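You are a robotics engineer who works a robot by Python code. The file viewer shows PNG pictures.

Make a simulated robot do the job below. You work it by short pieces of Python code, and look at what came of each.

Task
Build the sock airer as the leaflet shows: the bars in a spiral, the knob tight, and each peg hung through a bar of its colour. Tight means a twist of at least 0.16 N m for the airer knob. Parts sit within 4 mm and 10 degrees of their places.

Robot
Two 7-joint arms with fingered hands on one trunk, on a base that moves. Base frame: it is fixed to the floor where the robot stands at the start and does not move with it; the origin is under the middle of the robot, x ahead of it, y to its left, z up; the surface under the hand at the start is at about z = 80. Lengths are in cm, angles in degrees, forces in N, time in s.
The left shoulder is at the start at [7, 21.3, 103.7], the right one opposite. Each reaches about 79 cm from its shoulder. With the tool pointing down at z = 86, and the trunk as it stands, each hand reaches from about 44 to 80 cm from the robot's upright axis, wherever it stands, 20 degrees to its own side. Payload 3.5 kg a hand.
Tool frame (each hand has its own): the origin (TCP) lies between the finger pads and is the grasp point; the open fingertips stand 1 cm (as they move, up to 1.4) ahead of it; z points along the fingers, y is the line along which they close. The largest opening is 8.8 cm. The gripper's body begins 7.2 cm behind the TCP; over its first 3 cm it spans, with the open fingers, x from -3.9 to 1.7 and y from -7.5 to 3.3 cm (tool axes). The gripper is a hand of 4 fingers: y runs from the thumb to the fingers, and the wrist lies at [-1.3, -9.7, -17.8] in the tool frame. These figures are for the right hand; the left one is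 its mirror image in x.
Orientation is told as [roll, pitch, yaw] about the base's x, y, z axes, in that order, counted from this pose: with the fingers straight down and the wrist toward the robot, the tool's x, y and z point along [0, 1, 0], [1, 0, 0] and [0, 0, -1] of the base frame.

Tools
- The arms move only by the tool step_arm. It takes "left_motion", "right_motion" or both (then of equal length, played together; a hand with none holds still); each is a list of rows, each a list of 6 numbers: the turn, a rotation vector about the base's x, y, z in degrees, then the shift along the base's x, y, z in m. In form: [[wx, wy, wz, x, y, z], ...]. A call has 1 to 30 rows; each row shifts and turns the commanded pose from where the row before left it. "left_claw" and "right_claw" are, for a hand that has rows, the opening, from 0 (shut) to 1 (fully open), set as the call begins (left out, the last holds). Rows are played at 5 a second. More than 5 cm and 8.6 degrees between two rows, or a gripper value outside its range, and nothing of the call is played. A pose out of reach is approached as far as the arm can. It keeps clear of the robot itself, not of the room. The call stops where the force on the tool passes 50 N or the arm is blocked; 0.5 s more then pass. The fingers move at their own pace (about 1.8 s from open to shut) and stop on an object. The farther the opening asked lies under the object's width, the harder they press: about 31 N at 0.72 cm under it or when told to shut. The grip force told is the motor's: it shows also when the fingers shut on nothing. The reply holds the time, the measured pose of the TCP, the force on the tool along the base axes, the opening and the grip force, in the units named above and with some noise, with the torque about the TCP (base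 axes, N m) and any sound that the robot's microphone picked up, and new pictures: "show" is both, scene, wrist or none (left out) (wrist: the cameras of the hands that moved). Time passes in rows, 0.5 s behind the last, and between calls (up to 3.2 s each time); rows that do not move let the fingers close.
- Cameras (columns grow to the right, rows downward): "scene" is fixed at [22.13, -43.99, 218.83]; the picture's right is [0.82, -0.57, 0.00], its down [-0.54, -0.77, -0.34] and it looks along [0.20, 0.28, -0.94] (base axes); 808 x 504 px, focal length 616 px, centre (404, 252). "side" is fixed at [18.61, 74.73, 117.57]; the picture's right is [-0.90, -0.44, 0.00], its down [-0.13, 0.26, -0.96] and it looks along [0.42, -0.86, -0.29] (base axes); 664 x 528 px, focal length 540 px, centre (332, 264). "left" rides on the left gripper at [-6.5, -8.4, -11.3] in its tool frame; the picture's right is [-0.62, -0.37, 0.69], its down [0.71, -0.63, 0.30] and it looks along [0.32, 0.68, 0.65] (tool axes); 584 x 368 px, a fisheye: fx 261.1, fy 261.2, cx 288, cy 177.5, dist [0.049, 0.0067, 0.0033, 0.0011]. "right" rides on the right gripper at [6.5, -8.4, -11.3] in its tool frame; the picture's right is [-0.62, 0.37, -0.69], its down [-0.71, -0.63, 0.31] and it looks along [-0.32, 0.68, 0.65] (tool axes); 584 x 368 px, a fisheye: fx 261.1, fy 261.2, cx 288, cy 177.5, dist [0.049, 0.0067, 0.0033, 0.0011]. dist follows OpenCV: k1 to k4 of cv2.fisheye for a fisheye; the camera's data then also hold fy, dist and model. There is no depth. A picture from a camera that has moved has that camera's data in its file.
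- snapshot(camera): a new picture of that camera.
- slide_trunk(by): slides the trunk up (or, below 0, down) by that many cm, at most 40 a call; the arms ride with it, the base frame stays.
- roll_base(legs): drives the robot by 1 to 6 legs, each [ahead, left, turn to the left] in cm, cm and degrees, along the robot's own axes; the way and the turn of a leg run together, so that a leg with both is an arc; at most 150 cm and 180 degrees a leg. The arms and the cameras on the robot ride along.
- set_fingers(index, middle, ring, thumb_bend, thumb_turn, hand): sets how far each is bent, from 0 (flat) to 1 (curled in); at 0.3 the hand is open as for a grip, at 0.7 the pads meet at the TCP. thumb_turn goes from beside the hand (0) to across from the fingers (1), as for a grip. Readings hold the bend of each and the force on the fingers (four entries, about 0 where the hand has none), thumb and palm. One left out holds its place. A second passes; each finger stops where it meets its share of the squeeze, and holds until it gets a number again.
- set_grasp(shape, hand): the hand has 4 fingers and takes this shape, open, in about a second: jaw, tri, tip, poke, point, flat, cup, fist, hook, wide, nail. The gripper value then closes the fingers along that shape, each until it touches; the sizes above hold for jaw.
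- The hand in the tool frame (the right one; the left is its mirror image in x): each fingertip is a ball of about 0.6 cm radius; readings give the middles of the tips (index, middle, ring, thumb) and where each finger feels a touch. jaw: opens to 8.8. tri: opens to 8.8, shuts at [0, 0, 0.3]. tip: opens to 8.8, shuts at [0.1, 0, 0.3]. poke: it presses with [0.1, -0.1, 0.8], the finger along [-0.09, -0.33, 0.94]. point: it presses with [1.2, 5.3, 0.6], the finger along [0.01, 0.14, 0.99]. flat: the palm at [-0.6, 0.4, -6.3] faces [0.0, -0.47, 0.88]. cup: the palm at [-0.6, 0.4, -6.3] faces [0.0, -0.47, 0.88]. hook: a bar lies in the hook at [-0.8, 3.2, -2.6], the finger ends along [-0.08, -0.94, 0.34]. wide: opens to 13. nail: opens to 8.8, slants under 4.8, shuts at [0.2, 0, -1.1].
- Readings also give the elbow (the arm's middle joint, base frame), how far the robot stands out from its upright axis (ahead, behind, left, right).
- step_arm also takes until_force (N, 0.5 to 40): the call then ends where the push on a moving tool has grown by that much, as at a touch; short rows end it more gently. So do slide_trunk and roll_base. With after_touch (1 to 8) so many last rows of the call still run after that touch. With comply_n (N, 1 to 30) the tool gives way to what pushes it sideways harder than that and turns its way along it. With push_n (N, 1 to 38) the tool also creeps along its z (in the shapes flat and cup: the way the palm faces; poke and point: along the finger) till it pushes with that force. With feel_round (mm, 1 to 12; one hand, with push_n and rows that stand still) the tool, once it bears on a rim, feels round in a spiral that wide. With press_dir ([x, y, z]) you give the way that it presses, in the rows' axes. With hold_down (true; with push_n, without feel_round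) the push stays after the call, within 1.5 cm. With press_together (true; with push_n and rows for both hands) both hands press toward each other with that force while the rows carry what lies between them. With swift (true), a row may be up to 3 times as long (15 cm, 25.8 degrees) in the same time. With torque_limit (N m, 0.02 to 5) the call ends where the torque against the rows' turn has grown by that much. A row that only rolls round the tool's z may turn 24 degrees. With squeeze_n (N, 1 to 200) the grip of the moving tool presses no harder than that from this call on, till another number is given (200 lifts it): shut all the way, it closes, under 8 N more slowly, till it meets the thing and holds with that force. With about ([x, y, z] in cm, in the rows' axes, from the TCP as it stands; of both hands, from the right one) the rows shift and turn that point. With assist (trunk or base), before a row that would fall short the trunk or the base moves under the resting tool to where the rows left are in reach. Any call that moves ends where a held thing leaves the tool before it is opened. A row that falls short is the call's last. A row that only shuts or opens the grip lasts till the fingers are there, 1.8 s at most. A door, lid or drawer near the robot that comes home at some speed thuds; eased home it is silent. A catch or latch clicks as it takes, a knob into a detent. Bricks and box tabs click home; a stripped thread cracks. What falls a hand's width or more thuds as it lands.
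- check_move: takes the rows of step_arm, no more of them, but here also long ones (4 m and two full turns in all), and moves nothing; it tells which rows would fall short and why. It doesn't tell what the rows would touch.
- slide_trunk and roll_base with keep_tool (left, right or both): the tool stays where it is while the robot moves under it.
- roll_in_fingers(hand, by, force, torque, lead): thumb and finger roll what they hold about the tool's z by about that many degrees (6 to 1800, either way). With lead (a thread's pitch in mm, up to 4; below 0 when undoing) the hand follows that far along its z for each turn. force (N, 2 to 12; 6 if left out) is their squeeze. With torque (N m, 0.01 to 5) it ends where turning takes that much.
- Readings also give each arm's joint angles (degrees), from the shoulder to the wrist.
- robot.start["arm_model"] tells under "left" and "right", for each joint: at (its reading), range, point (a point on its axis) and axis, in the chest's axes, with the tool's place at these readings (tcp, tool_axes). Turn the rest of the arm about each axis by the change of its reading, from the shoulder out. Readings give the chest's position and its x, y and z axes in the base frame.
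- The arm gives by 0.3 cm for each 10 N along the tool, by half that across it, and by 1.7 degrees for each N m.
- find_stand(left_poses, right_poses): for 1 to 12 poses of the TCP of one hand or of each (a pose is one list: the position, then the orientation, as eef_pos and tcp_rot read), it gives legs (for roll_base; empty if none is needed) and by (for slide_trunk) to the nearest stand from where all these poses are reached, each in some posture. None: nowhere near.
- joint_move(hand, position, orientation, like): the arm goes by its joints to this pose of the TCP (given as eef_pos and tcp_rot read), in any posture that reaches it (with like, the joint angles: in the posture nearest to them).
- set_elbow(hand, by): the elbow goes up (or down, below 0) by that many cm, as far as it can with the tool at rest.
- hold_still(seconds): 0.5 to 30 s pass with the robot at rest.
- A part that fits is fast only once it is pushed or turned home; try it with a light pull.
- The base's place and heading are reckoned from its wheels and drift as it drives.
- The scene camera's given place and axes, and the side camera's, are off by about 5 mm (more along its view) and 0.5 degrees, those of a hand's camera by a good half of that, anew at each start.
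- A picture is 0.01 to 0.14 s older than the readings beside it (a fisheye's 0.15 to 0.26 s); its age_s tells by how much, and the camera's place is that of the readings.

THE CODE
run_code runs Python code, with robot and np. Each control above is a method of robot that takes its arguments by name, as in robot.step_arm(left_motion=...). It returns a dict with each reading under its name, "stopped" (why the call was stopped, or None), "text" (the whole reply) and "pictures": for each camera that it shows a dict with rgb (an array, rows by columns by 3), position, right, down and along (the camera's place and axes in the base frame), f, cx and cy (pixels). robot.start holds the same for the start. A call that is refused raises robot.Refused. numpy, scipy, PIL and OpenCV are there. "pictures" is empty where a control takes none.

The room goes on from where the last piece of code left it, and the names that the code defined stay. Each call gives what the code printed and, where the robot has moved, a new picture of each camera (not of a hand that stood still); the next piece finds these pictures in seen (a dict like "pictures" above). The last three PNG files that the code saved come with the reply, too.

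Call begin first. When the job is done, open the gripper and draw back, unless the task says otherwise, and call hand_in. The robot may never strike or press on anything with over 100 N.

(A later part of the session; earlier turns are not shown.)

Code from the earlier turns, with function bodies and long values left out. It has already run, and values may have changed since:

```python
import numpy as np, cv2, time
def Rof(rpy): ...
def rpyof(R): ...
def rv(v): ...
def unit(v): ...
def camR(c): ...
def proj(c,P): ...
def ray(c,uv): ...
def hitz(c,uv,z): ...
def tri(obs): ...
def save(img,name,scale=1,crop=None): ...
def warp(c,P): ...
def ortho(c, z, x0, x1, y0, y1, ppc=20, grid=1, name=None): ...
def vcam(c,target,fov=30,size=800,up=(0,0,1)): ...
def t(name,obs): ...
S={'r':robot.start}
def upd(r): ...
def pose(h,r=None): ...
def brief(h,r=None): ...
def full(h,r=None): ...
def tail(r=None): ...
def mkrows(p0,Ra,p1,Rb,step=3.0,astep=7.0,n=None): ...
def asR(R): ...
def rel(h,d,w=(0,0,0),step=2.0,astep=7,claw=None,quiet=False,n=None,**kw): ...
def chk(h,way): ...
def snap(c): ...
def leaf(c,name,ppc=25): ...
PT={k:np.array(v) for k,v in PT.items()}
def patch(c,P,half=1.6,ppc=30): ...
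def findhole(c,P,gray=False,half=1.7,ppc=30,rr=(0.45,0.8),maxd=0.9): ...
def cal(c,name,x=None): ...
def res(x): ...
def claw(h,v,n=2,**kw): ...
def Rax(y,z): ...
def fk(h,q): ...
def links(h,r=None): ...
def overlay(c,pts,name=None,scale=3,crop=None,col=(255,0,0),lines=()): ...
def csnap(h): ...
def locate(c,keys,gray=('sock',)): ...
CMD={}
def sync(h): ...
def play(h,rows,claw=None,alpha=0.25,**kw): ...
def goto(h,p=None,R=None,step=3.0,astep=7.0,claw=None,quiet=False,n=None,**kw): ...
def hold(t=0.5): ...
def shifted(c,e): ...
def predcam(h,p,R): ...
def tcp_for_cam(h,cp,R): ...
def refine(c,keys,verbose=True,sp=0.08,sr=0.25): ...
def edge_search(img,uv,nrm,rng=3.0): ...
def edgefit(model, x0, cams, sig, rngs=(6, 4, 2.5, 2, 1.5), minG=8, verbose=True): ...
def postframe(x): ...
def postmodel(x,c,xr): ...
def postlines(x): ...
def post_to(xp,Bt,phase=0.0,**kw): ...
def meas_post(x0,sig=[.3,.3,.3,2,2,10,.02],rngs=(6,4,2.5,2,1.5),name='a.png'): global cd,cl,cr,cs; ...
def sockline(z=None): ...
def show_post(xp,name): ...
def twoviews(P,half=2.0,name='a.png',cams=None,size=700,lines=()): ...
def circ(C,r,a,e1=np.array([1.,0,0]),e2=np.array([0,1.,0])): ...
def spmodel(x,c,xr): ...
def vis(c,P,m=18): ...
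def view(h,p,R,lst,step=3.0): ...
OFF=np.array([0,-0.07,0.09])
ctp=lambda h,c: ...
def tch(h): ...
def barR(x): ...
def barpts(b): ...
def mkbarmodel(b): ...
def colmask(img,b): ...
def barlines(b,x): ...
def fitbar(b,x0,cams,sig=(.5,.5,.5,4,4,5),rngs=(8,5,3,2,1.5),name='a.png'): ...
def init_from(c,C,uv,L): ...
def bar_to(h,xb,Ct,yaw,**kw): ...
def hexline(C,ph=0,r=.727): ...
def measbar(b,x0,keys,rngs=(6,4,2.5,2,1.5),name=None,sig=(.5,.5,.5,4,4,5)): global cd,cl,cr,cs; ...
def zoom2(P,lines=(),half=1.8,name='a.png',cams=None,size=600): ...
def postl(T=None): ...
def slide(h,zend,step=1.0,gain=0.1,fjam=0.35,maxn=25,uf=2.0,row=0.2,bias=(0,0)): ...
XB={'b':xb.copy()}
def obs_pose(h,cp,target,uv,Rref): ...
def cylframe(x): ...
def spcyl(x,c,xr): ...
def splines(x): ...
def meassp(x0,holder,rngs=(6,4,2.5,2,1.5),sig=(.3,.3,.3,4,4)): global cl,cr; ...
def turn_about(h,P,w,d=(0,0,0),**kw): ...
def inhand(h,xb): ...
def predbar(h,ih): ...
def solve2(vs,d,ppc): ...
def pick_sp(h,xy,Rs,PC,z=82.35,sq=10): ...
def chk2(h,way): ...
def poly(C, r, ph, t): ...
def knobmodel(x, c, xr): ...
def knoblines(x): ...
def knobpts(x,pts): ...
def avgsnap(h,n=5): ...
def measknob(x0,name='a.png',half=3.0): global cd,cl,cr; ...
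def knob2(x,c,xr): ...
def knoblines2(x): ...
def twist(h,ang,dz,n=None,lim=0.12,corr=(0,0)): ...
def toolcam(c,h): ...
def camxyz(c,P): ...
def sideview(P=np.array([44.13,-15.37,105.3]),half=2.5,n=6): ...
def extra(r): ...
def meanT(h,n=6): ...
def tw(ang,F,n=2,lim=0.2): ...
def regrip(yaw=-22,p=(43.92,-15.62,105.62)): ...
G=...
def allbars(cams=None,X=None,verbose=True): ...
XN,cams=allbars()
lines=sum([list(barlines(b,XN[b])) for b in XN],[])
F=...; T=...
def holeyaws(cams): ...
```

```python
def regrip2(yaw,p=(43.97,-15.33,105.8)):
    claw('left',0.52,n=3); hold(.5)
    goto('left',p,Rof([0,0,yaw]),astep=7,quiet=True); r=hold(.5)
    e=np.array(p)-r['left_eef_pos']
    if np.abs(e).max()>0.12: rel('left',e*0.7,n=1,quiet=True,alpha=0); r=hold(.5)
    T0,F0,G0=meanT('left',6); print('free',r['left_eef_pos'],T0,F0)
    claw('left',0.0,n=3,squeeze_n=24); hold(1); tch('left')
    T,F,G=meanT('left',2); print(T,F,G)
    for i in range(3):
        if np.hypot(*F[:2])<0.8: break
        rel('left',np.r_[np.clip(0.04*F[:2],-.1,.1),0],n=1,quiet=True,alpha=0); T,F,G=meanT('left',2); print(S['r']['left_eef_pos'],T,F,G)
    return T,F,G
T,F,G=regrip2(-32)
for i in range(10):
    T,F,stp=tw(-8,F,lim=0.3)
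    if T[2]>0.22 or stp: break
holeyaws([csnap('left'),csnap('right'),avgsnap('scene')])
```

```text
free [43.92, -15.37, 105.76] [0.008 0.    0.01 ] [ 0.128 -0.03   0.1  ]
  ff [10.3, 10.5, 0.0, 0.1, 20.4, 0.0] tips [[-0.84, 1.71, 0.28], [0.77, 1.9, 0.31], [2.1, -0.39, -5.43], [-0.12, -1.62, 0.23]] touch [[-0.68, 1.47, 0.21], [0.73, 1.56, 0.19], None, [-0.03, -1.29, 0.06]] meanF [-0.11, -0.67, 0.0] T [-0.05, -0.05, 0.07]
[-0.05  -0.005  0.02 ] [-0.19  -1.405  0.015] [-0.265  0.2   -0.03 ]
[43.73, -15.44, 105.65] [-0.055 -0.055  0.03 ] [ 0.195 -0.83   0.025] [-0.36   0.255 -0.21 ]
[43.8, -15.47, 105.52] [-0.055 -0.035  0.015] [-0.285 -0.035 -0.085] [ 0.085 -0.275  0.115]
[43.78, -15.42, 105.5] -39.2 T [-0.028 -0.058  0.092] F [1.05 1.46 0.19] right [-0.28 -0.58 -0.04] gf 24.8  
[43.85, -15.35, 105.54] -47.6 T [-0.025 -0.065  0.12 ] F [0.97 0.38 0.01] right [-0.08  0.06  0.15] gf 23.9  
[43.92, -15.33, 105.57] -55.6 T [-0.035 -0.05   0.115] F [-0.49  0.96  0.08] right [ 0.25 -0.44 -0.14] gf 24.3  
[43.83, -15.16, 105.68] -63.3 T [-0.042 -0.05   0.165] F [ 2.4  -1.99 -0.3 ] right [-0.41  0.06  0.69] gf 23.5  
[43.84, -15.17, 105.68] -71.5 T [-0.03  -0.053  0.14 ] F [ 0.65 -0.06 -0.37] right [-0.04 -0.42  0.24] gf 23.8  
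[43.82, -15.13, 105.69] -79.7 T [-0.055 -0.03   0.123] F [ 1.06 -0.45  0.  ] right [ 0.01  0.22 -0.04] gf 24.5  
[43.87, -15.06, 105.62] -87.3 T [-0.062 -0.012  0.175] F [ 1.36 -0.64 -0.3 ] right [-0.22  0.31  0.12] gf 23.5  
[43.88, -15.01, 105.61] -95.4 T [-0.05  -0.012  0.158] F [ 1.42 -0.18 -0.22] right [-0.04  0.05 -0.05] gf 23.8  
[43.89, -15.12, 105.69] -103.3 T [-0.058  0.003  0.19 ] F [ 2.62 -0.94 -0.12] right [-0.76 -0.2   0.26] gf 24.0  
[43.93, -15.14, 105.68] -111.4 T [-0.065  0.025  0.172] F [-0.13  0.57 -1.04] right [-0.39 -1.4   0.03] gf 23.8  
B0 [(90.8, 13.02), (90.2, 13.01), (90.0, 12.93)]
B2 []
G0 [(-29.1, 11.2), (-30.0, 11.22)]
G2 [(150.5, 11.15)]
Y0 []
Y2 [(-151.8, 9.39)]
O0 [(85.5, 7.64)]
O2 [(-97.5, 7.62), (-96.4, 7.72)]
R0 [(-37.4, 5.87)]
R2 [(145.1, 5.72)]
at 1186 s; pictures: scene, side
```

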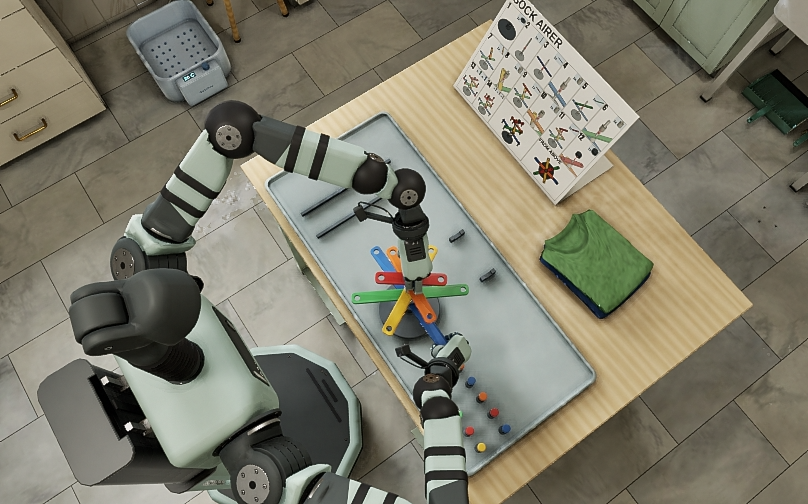

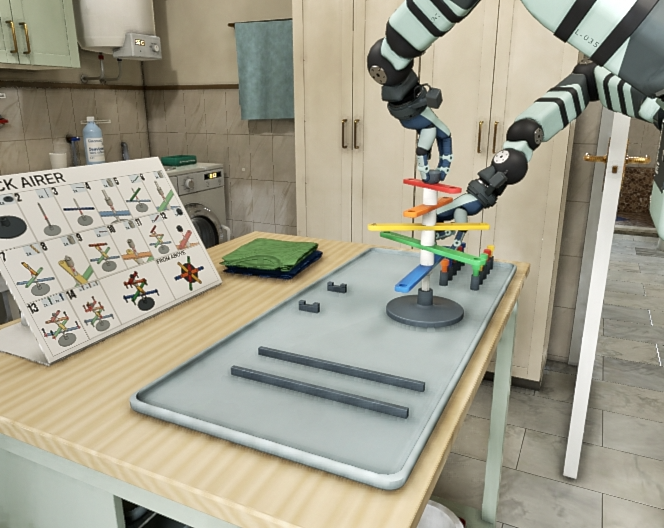

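```python
c_before=avgsnap('right')
T,F,G=regrip2(-45,(43.9,-15.33,105.8))
for i in range(7):
    T,F,stp=tw(-8,F,lim=0.32)
    if T[2]>0.245 or stp: break
print(meanT('left',10))
holeyaws([csnap('left'),csnap('right'),avgsnap('scene')])
c_after=avgsnap('right')
P=np.array([44.13,-15.37,86.5])
save(np.hstack([vcam(c,P,22,600)['rgb'] for c in (c_before,c_after)]),'a.png')
```

```text
free [43.98, -15.49, 105.67] [ 0.003 -0.013  0.008] [ 0.118  0.113 -0.008]
  ff [10.1, 12.2, 0.0, 0.0, 22.0, 0.1] tips [[-0.69, 1.51, 0.26], [0.95, 1.84, 0.29], [2.14, -0.45, -5.59], [-0.03, -1.79, 0.23]] touch [[-0.47, 1.33, 0.39], [0.93, 1.5, 0.28], None, [-0.04, -1.57, 0.08]] meanF [-1.76, -2.28, 0.25] T [-0.06, 0.0, -0.07]
[-0.035 -0.015 -0.045] [-1.67  -2.06  -0.125] [0.43  0.09  0.105]
[43.91, -15.53, 105.7] [-0.035 -0.04  -0.045] [-0.49  -1.375 -0.1  ] [ 0.19 -0.23 -0.18]
[43.89, -15.54, 105.72] [-0.03 -0.01 -0.03] [ 0.485 -0.525 -2.485] [-0.305 -0.465  0.   ]
[43.96, -15.49, 105.7] -52.6 T [ 0.012 -0.017  0.132] F [ 1.8   0.36 -3.19] right [-0.79 -0.36  0.04] gf 24.1  
[43.74, -15.5, 105.61] -60.4 T [-0.048 -0.07   0.18 ] F [ 0.61 -1.02 -3.07] right [-0.31  0.03  0.18] gf 24.0  
[43.74, -15.47, 105.58] -68.5 T [-0.04  -0.032  0.21 ] F [-2.6  -0.19  0.15] right [-0.33 -0.02 -0.02] gf 23.8  
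[43.73, -15.46, 105.71] -76.3 T [-0.058 -0.032  0.268] F [0.46 0.33 0.15] right [-1.06  0.05  0.36] gf 24.5  
(array([-0.035, -0.035,  0.256]), array([ 0.215,  0.226, -0.056]), array([-0.387, -0.278,  0.025]))
B0 [(90.3, 13.02), (90.1, 12.95)]
B2 []
G0 [(-29.1, 11.18), (-29.8, 11.18)]
G2 [(149.4, 11.21), (150.3, 11.18)]
Y0 [(26.5, 9.31)]
Y2 [(-152.6, 9.41)]
O0 [(83.4, 7.71)]
O2 [(-98.5, 7.58), (-97.0, 7.68)]
R0 [(-38.1, 5.83)]
R2 [(143.9, 5.74)]
at 1220 s; pictures: scene, left, side, a.png
```

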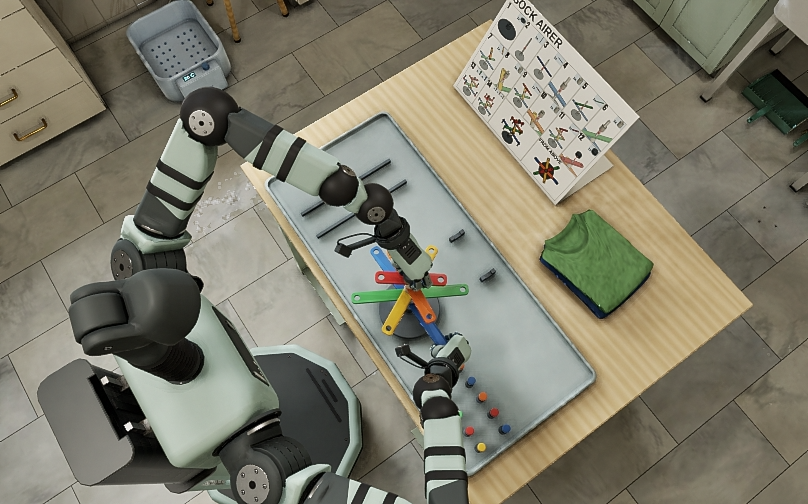

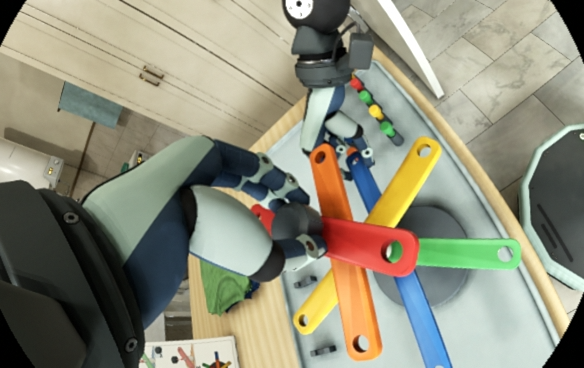

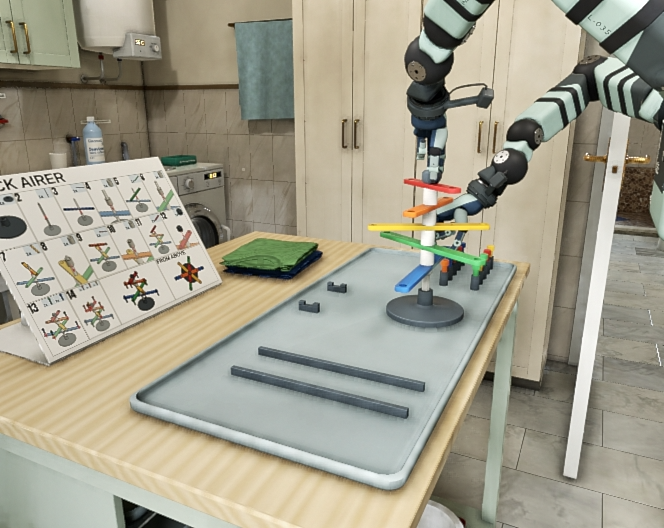

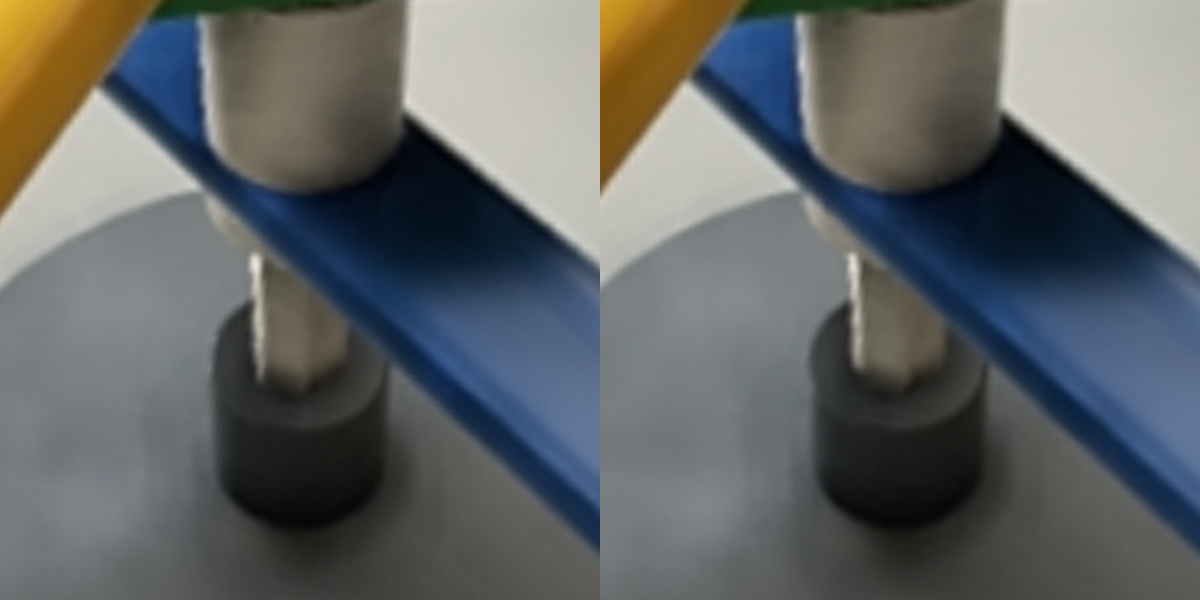

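```python
T,F,stp=tw(4,np.zeros(3),lim=0.5)
claw('left',0.54,n=4); hold(.5)
rel('left',[0,0,5],step=1.0,quiet=True)
claw('right',0.46,n=4); hold(.5)
rel('right',[0,-2.5,3],step=1.0,quiet=True)
goto('right',[43,-33,101],Rof([20,0,10]),quiet=True); hold(1)
cl=csnap('left'); cr=csnap('right')
holeyaws([cl,cr,avgsnap('scene')])
c=avgsnap('side',6); P=np.array([44.13,-15.37,97.])
save(vcam(c,P,15,900)['rgb'],'a.png')
```

```text
[43.73, -15.46, 105.65] -72.4 T [-0.05  -0.01   0.152] F [-1.77  1.24 -0.2 ] right [-0.01 -0.75  0.08] gf 23.8  
B0 [(90.2, 13.04), (90.2, 13.12), (90.0, 12.95)]
B2 [(-90.1, 12.79), (-90.4, 12.92), (-90.0, 13.02)]
G0 [(-29.1, 11.15), (-29.9, 11.19)]
G2 [(149.6, 11.2), (149.8, 11.28), (150.3, 11.18)]
Y0 [(27.9, 9.48)]
Y2 [(-153.1, 9.4), (-152.4, 9.42)]
O0 [(84.6, 7.63)]
O2 [(-96.4, 7.53), (-96.8, 7.67)]
R0 [(-36.2, 5.75)]
R2 [(142.7, 5.91), (143.5, 5.85), (144.5, 5.76)]
at 1233 s; pictures: scene, right, left, side, a.png
```

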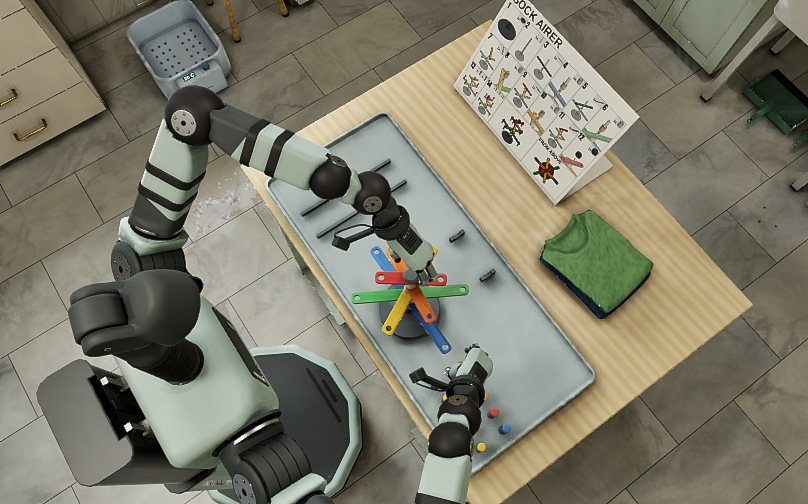

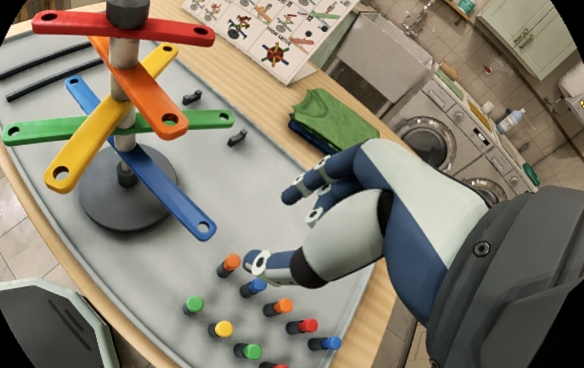

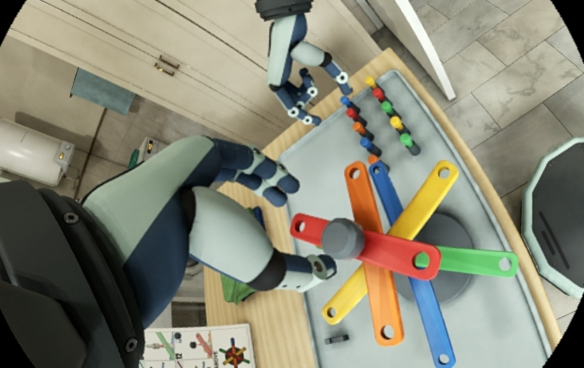

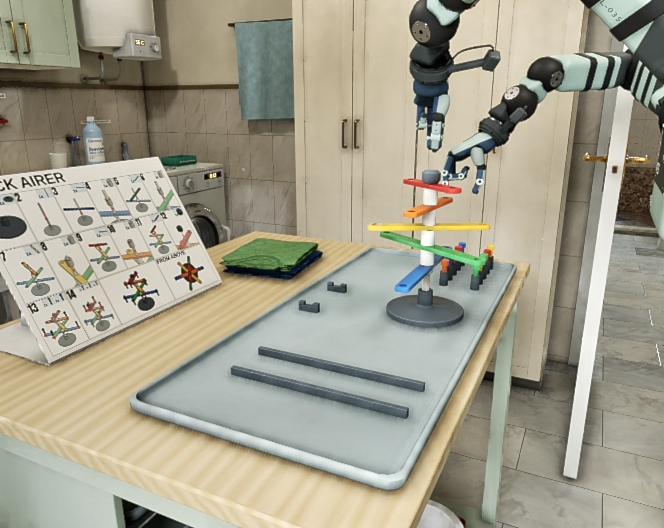

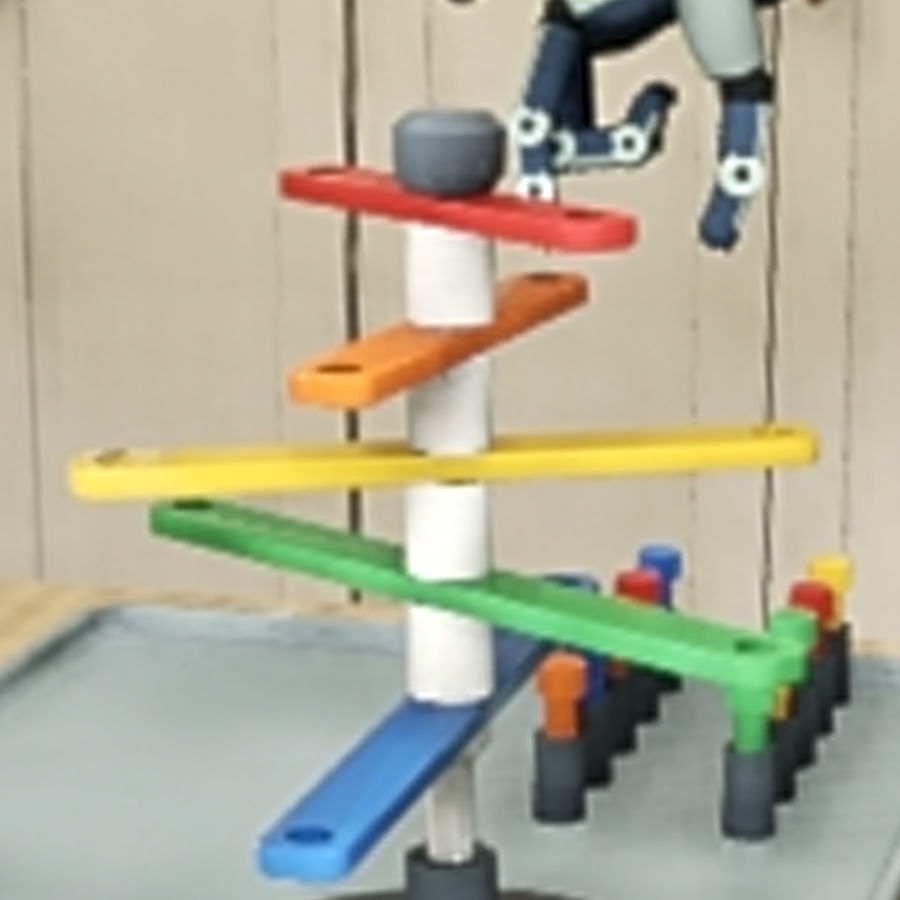

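```python
AX=np.array([44.15,-15.37,0])
goto('left',[48,-4,113],Rof([0,0,-60]),quiet=True)
def endpinch(h,ang,rad,z,roll=25):
    # bar end in direction ang; hand yaw so that closing is across the bar
    yaw=ang+90 if h=='right' else ang-90
    R=rv([0,0,yaw])@Rof([roll if h=='right' else -roll,0,0])
    P=AX+[rad*np.cos(np.radians(ang)),rad*np.sin(np.radians(ang)),z]
    return P-OFF-R@np.array([0,-0.12,0.28]),R
Po,Ro=endpinch('right',-96.3,6.9,100.42)
print(chk2('right',[(Po+[0,-4,2],Ro),(Po,Ro)]))
goto('right',Po+[-0.4,-4,2.5],Ro,quiet=True); goto('right',Po+[-0.1,-1,0.8],Ro,step=1,quiet=True)
r=goto('right',Po,Ro,step=0.4,until_force=2.5); assert not r['stopped']
claw('right',0.0,n=3,squeeze_n=8); hold(1); tch('right')
def swing(h,ang,n=1,uf=2.5):
    p,R=CMD[h]; P=np.array([AX[0],AX[1],p[2]])-[OFF[0],OFF[1],0]; rows=[]; prev=p
    for i in range(1,n+1):
        q=P+rv([0,0,ang*i/n])@(p-P); rows.append([0,0,ang/n]+list((q-prev)/100)); prev=q
    r=play(h,rows,alpha=0,until_force=uf); stp=r['stopped']; r=hold(1.0); F=np.array(r[h+'_mean force']); d=np.array(r[h+'_eef_pos'])-P
    tq=(d[0]*F[1]-d[1]*F[0])/100
    print(r[h+'_eef_pos'],r[h+'_tcp_rot'][2],F,'torque',round(tq,3),stp or ''); return tq,stp
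for i in range(3):
    tq,stp=swing('right',2.0)
    if stp or abs(tq)>0.1: break
holeyaws([csnap('left'),csnap('right'),avgsnap('scene')])
```

```text
every row is in reach
right pos [43.5, -22.19, 100.61] rot [25.0, 0.0, -6.4] F [-0.4, 0.0, 0.6] T [-0.01, 0.04, -0.02] gap 4.01 gf 0.0 stop: None
  ff [0.1, 0.1, 0.0, 0.0, 0.0, 0.1] tips [[0.31, 0.75, 0.46], [-0.67, -0.06, -4.84], [-2.05, -0.47, -5.45], [-0.02, -1.6, 0.36]] touch None meanF [2.05, -2.66, 2.62] T [0.0, -0.31, -0.15]
[43.78, -22.25, 100.71] -4.8 [ 1.59 -2.36  2.11] torque 0.119 
B0 [(94.6, 13.13)]
B2 [(-85.2, 13.02)]
G0 [(-27.4, 11.17), (-26.7, 11.19)]
G2 [(152.1, 11.4), (152.9, 11.14), (153.4, 11.18)]
Y0 [(30.8, 9.32)]
Y2 [(-149.4, 9.44)]
O0 [(82.9, 7.5), (82.6, 7.53)]
O2 []
R0 [(-37.6, 5.8)]
R2 [(144.4, 5.77), (143.9, 5.79)]
at 1248 s; pictures: scene, right, left, side
```

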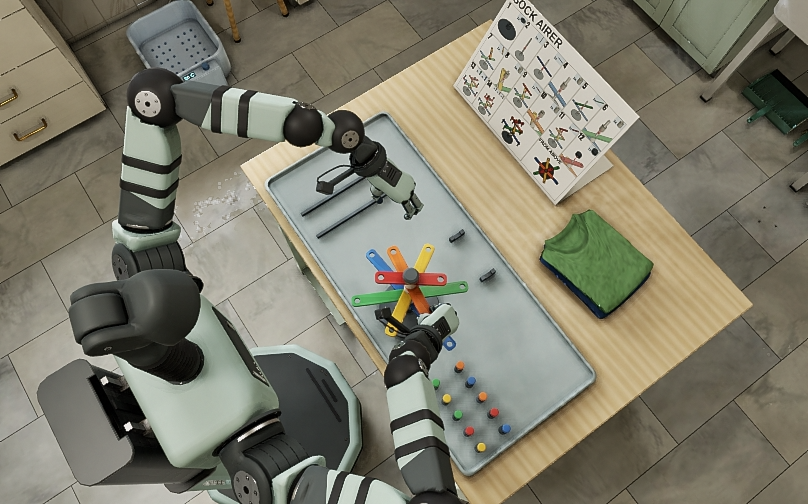

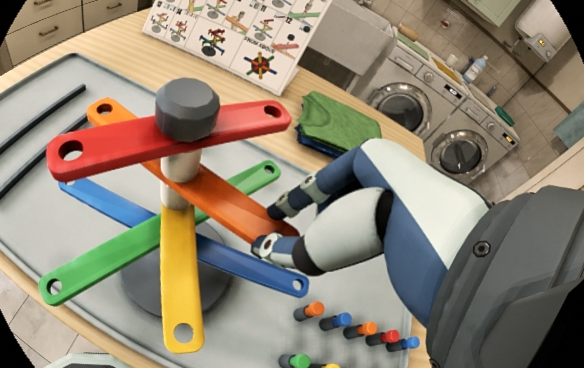

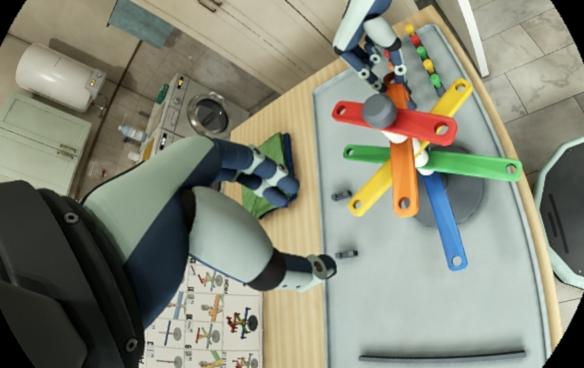

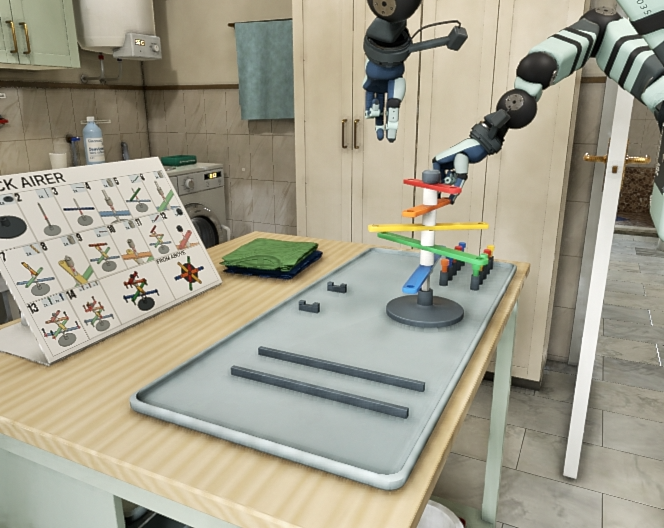

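```python
for i in range(3):
    r=hold(0.5); print(r['right_finger forces'],r['right_fingertips'],r['right_mean force'],r['right_ft_torque'],r['right_finger_gap'],r['right_gripper_force'],r.get('right_touch'))
extra(r); links('right')
cl=avgsnap('left',3); cr=avgsnap('right',3); cd=avgsnap('side',4)
P=np.array([43.6,-22,100.6])
save(np.vstack([np.hstack([vcam(cl,P,22,600)['rgb'],vcam(cr,P,35,600)['rgb']]),np.hstack([vcam(cd,np.array([44,-17,94.]),20,600)['rgb'],vcam(cr,np.array([44.13,-15.37,86.5]),26,600)['rgb']])]),'a.png')
holeyaws([cl,cr,avgsnap('scene')])
```

```text
[0.0, 0.0, 0.1, 0.1, 0.0, 0.0] [[0.31, 0.75, 0.46], [-0.71, -0.05, -5.01], [-2.05, -0.47, -5.45], [-0.02, -1.6, 0.36]] [1.68, -2.33, 3.02] [0.02, -0.28, -0.21] 0.23 7.6 None
[0.0, 0.1, 0.0, 0.1, 0.1, 0.0] [[0.31, 0.75, 0.46], [-0.71, -0.05, -5.01], [-2.05, -0.47, -5.45], [-0.02, -1.6, 0.36]] [1.67, -2.58, 2.05] [-0.01, -0.26, -0.2] 0.23 7.6 None
[7.3, 0.0, 0.1, 0.1, 13.9, 0.1] [[0.31, 0.75, 0.46], [-0.71, -0.05, -5.01], [-2.05, -0.47, -5.45], [-0.02, -1.6, 0.36]] [1.51, -1.95, 2.14] [-0.04, 0.0, -0.02] 0.23 8.1 [[0.43, 0.55, 0.51], None, None, [0.03, -1.55, 0.29]]
[]
right q [136.5, 44.8, 49.4, 134.2, 42.0, 18.7, 5.2] elbow [ 22.  -51.6 130.7] j5 [ 30.5 -32.5 122.8] j6 [ 33.  -30.1 116.5] j7 [ 36.5 -28.5 112.5] tcp [ 43.5 -22.3 100.9]
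B0 []
B2 [(-85.1, 12.94), (-84.9, 13.0)]
G0 [(-26.5, 10.89), (-26.7, 11.18)]
G2 [(152.6, 11.38), (153.4, 11.16), (153.3, 11.2)]
Y0 [(33.0, 9.3)]
Y2 [(-147.5, 9.45)]
O0 [(82.9, 7.5), (82.7, 7.54)]
O2 []
R0 [(-36.5, 5.79)]
R2 [(145.5, 5.78), (145.4, 5.79)]
at 1263 s; pictures: scene, side, a.png
```

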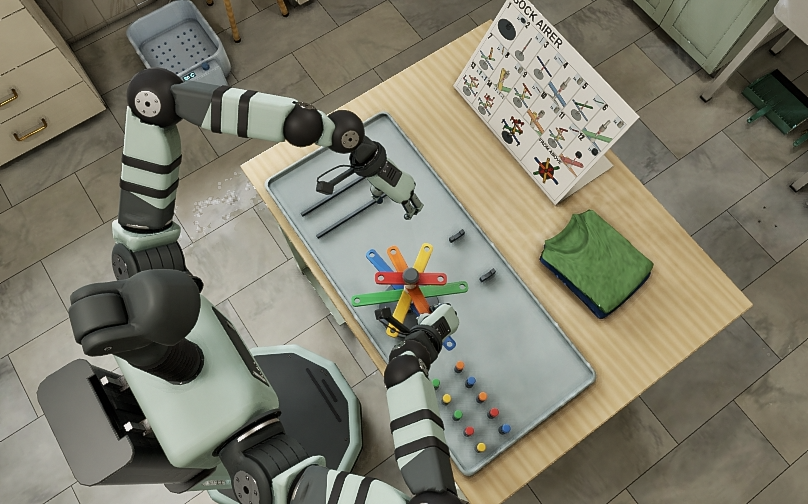

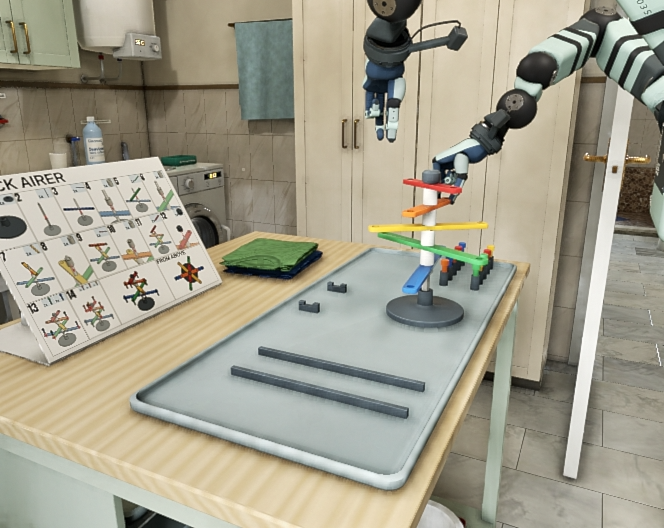

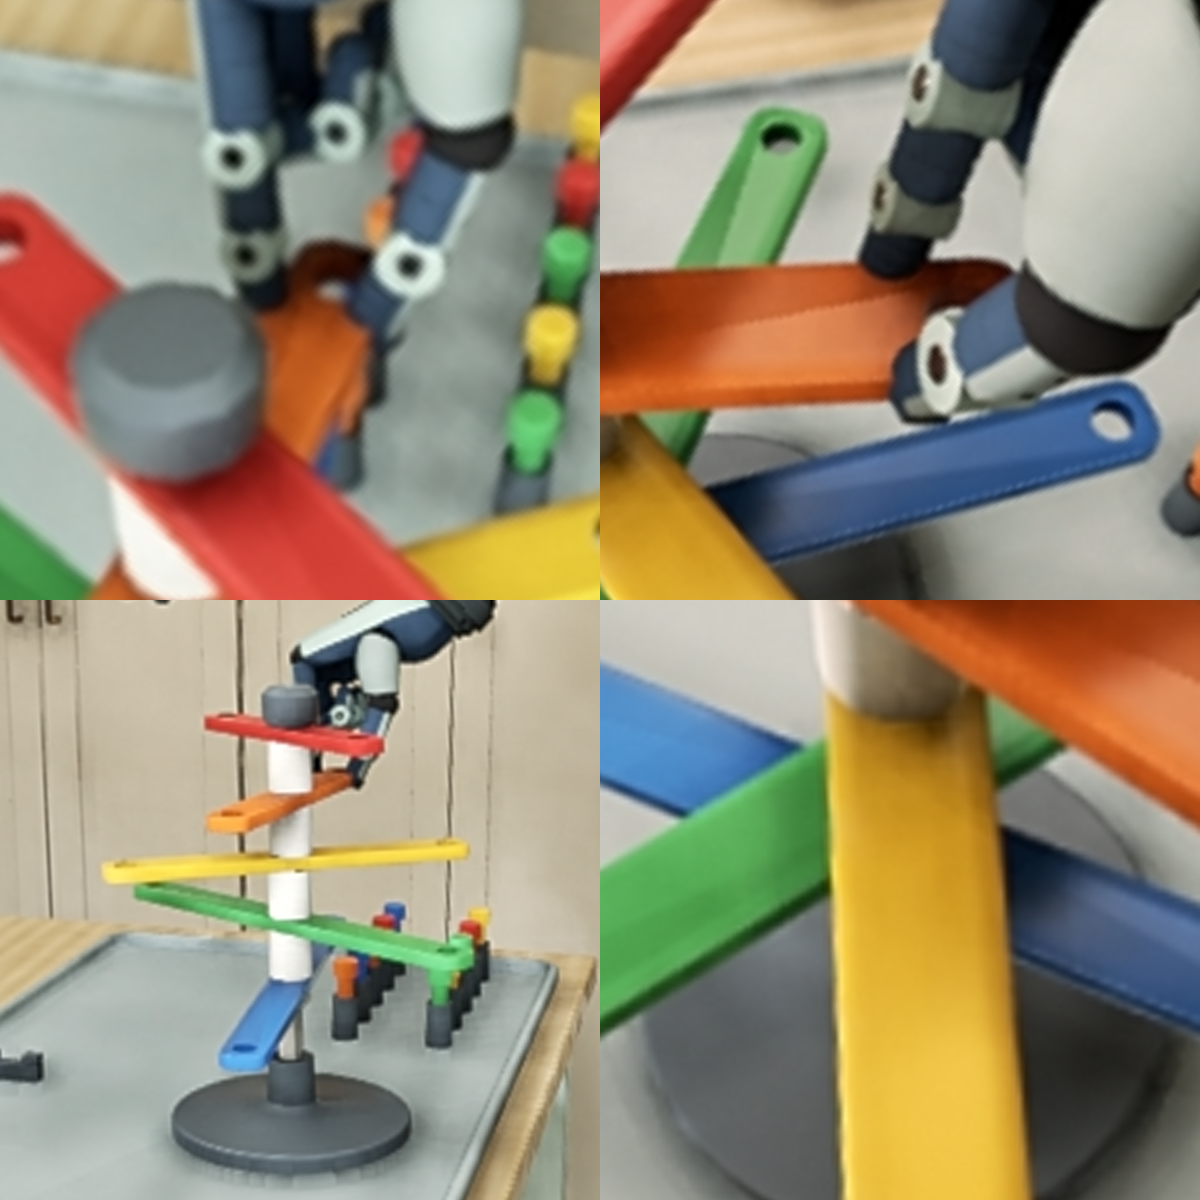

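```python
claw('right',0.46,n=4); r=hold(.5); print(r['right_mean force'],r['right_eef_pos'])
rel('right',[-0.2,-2.5,2.5],step=1.0,quiet=True)
goto('right',[43,-33,101],Rof([20,0,10]),quiet=True); hold(1)
cl=csnap('left'); cr=csnap('right')
holeyaws([cl,cr,avgsnap('scene')])
hold(3); cl=csnap('left'); cr=avgsnap('right')
holeyaws([cl,cr])
save(vcam(cr,np.array([44.13,-15.37,86.5]),14,800)['rgb'],'a.png')
```

```text
[0.25, -0.52, -0.09] [43.73, -22.3, 100.72]
B0 [(95.4, 13.11)]
B2 [(-85.1, 12.85), (-84.9, 13.02)]
G0 [(-25.5, 11.14), (-26.4, 11.19)]
G2 [(153.3, 11.24), (153.7, 11.2)]
Y0 [(35.2, 9.45), (34.4, 9.32)]
Y2 [(-146.0, 9.39), (-145.2, 9.42)]
O0 [(84.0, 7.5)]
O2 [(-97.0, 7.52), (-96.5, 7.66)]
R0 [(-34.2, 5.63), (-34.5, 5.81)]
R2 [(147.3, 5.87), (147.2, 5.78)]
B0 [(95.4, 13.1)]
B2 [(-85.0, 12.85)]
G0 []
G2 [(153.3, 11.24)]
Y0 [(35.3, 9.45)]
Y2 [(-146.0, 9.39)]
O0 []
O2 [(-97.0, 7.51)]
R0 [(-34.2, 5.63)]
R2 []
at 1276 s; pictures: scene, right, side, a.png
```

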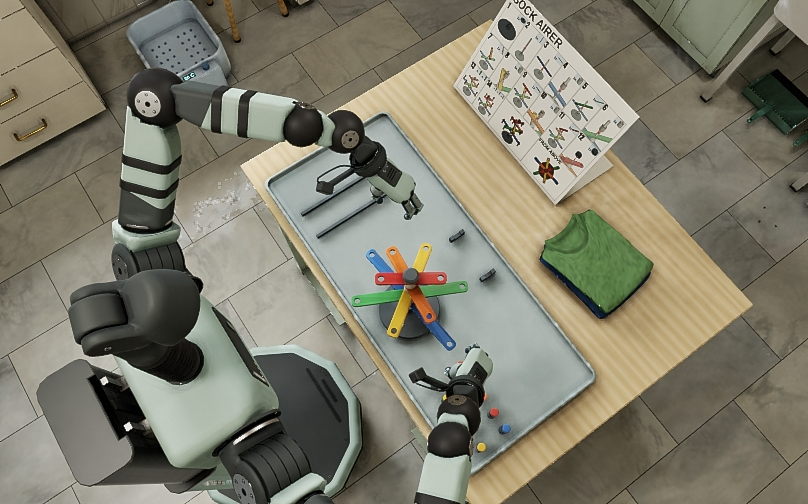

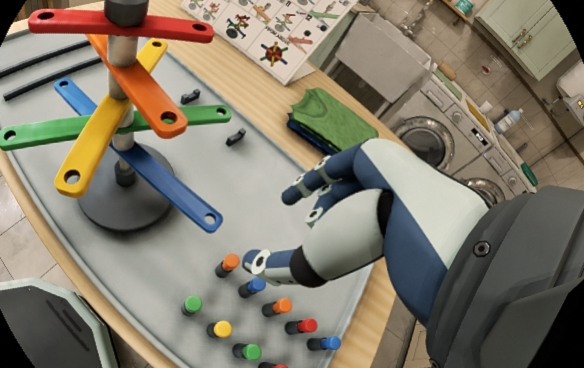

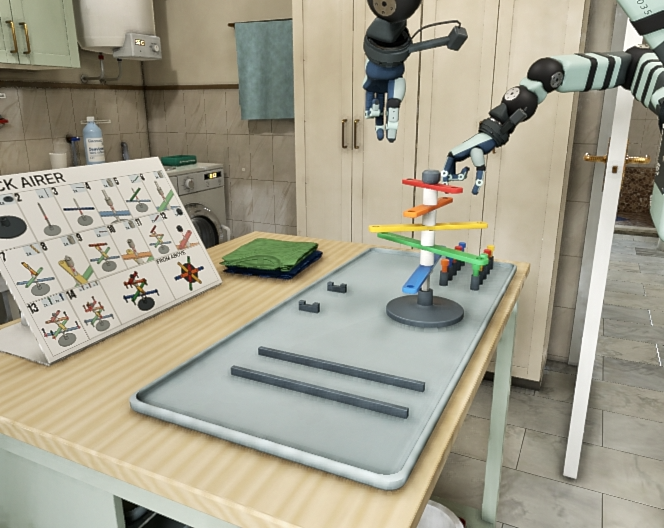

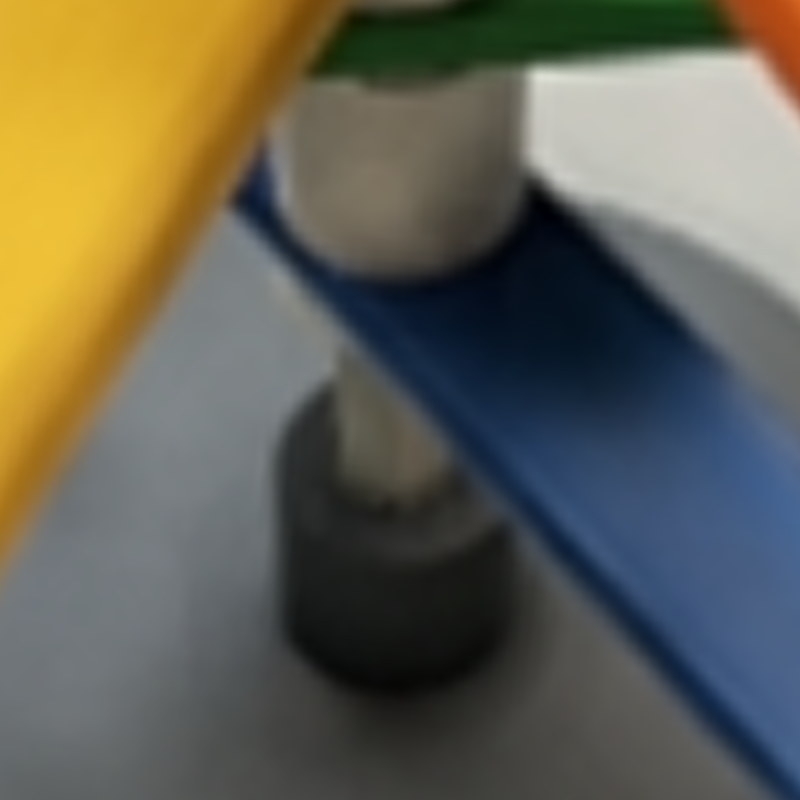

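```python
goto('left',[44,-14,111],Rof([0,0,-45]),quiet=True)
goto('left',[43.92,-15.38,107.5],Rof([0,0,-45]),step=1.2,quiet=True)
T,F,G=regrip2(-45,(43.92,-15.38,105.8))
for i in range(6):
    T,F,stp=tw(-4,F,n=1,lim=0.32)
    if T[2]>0.215 or stp: break
print(meanT('left',6))
holeyaws([csnap('left'),csnap('right'),avgsnap('scene')])
```

```text
free [43.78, -15.46, 105.69] [0.01  0.005 0.002] [ 0.148 -0.018 -0.025]
  ff [8.1, 12.8, 0.0, 0.1, 19.5, 0.0] tips [[-0.78, 1.62, 0.32], [0.78, 1.74, 0.32], [2.04, -0.35, -5.43], [-0.12, -1.74, 0.15]] touch [[-0.59, 1.32, 0.32], [0.7, 1.7, 0.32], None, [0.02, -1.44, 0.22]] meanF [0.01, -1.2, 0.06] T [-0.01, -0.04, 0.07]
[-0.035 -0.01   0.095] [-0.235 -1.17   0.12 ] [ 0.145  0.15  -0.15 ]
[43.75, -15.51, 105.62] [-0.015 -0.045  0.12 ] [ 0.255 -0.7    0.06 ] [-0.11   0.335 -0.05 ]
[43.82, -15.56, 105.68] -48.6 T [-0.035 -0.028  0.213] F [-1.07  0.73 -0.25] right [ 0.11 -0.02 -0.08] gf 24.3  
[43.63, -15.67, 105.72] -53.3 T [-0.005  0.02   0.032] F [-2.7  -1.88  0.08] right [0.15 0.05 0.03] gf 23.8  
[43.62, -15.97, 105.79] -53.6 T [ 0.012 -0.012 -0.022] F [-0.09 -4.32  0.11] right [-0.26 -0.17 -0.01] gf 24.0 stopped in row 1 (left hand): the held thing left the tool; the commanded pose is now the measured one 
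(array([ 0.003, -0.002, -0.027]), array([-0.065, -4.115,  0.228]), array([-0.007,  0.065,  0.008]))
B0 []
B2 []
G0 []
G2 [(149.6, 11.27), (149.5, 11.21), (150.6, 11.16)]
Y0 []
Y2 [(-146.5, 8.26), (-147.4, 8.27)]
O0 []
O2 [(-84.9, 6.47)]
R0 []
R2 []
at 1302 s; pictures: scene, left, side
```

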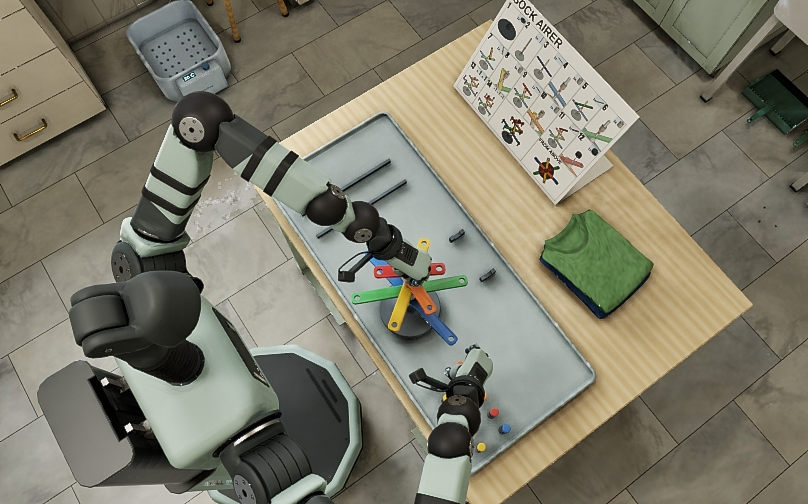

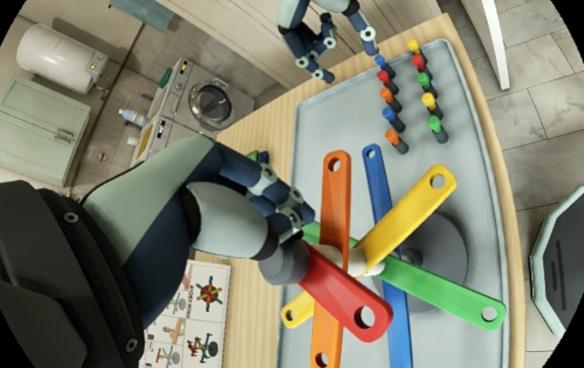

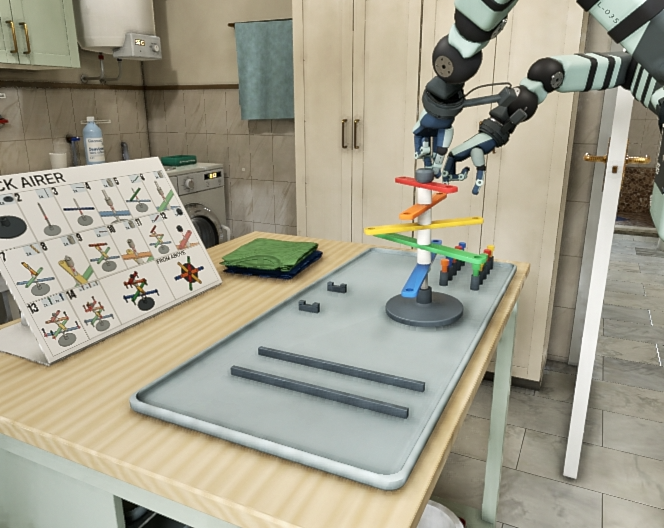

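```python
r=S['r']; print(r['left_fingertips'],r['left_finger forces'],r.get('left_touch'))
sync('left')
for i in range(9):
    rel('left',[0,-0.3,0],n=3,quiet=True,alpha=0); r=hold(0.8); F=np.array(r['left_mean force']); print(r['left_eef_pos'],F,r['left_finger_gap'])
    if np.linalg.norm(F)<0.6 or abs(F[0])>3: break
cl=avgsnap('left',3); cr=avgsnap('right',3); cd=avgsnap('side',4)
P=np.array([44.2,-15,105.5])
save(np.hstack([vcam(cl,P,35,500)['rgb'],vcam(cr,P,25,500)['rgb'],vcam(cd,np.array([44,-15,95.]),20,500)['rgb']]),'a.png')
```

```text
[[-0.52, 0.19, 0.2], [0.83, -0.18, 0.08], [2.21, -0.29, -5.53], [-0.07, 0.35, -0.12]] [0.0, 13.6, 0.1, 0.0, 0.1, 0.0] [None, [0.57, -0.16, -0.01], None, None]
[43.84, -16.13, 105.78] [-0.05 -4.06 -1.4 ] 0.01
[43.64, -16.46, 105.74] [-0.25 -3.78 -1.94] 0.01
[43.52, -16.87, 105.71] [-1.22 -3.03 -2.44] 0.01
[43.66, -17.15, 105.75] [-1.21 -2.65 -3.4 ] 0.01
[43.71, -17.38, 105.53] [-0.38 -3.03 -4.62] 0.01
[43.8, -17.42, 105.58] [-0.97 -1.74 -7.25] 0.01
[43.71, -17.78, 105.44] [-1.74 -1.46 -7.74] 0.01
[43.62, -18.11, 105.47] [-1.2  -0.53 -9.39] 0.01
[43.69, -18.52, 105.92] [-0.35 -3.14 -1.02] 0.01
at 1317 s; pictures: scene, left, side, a.png
```

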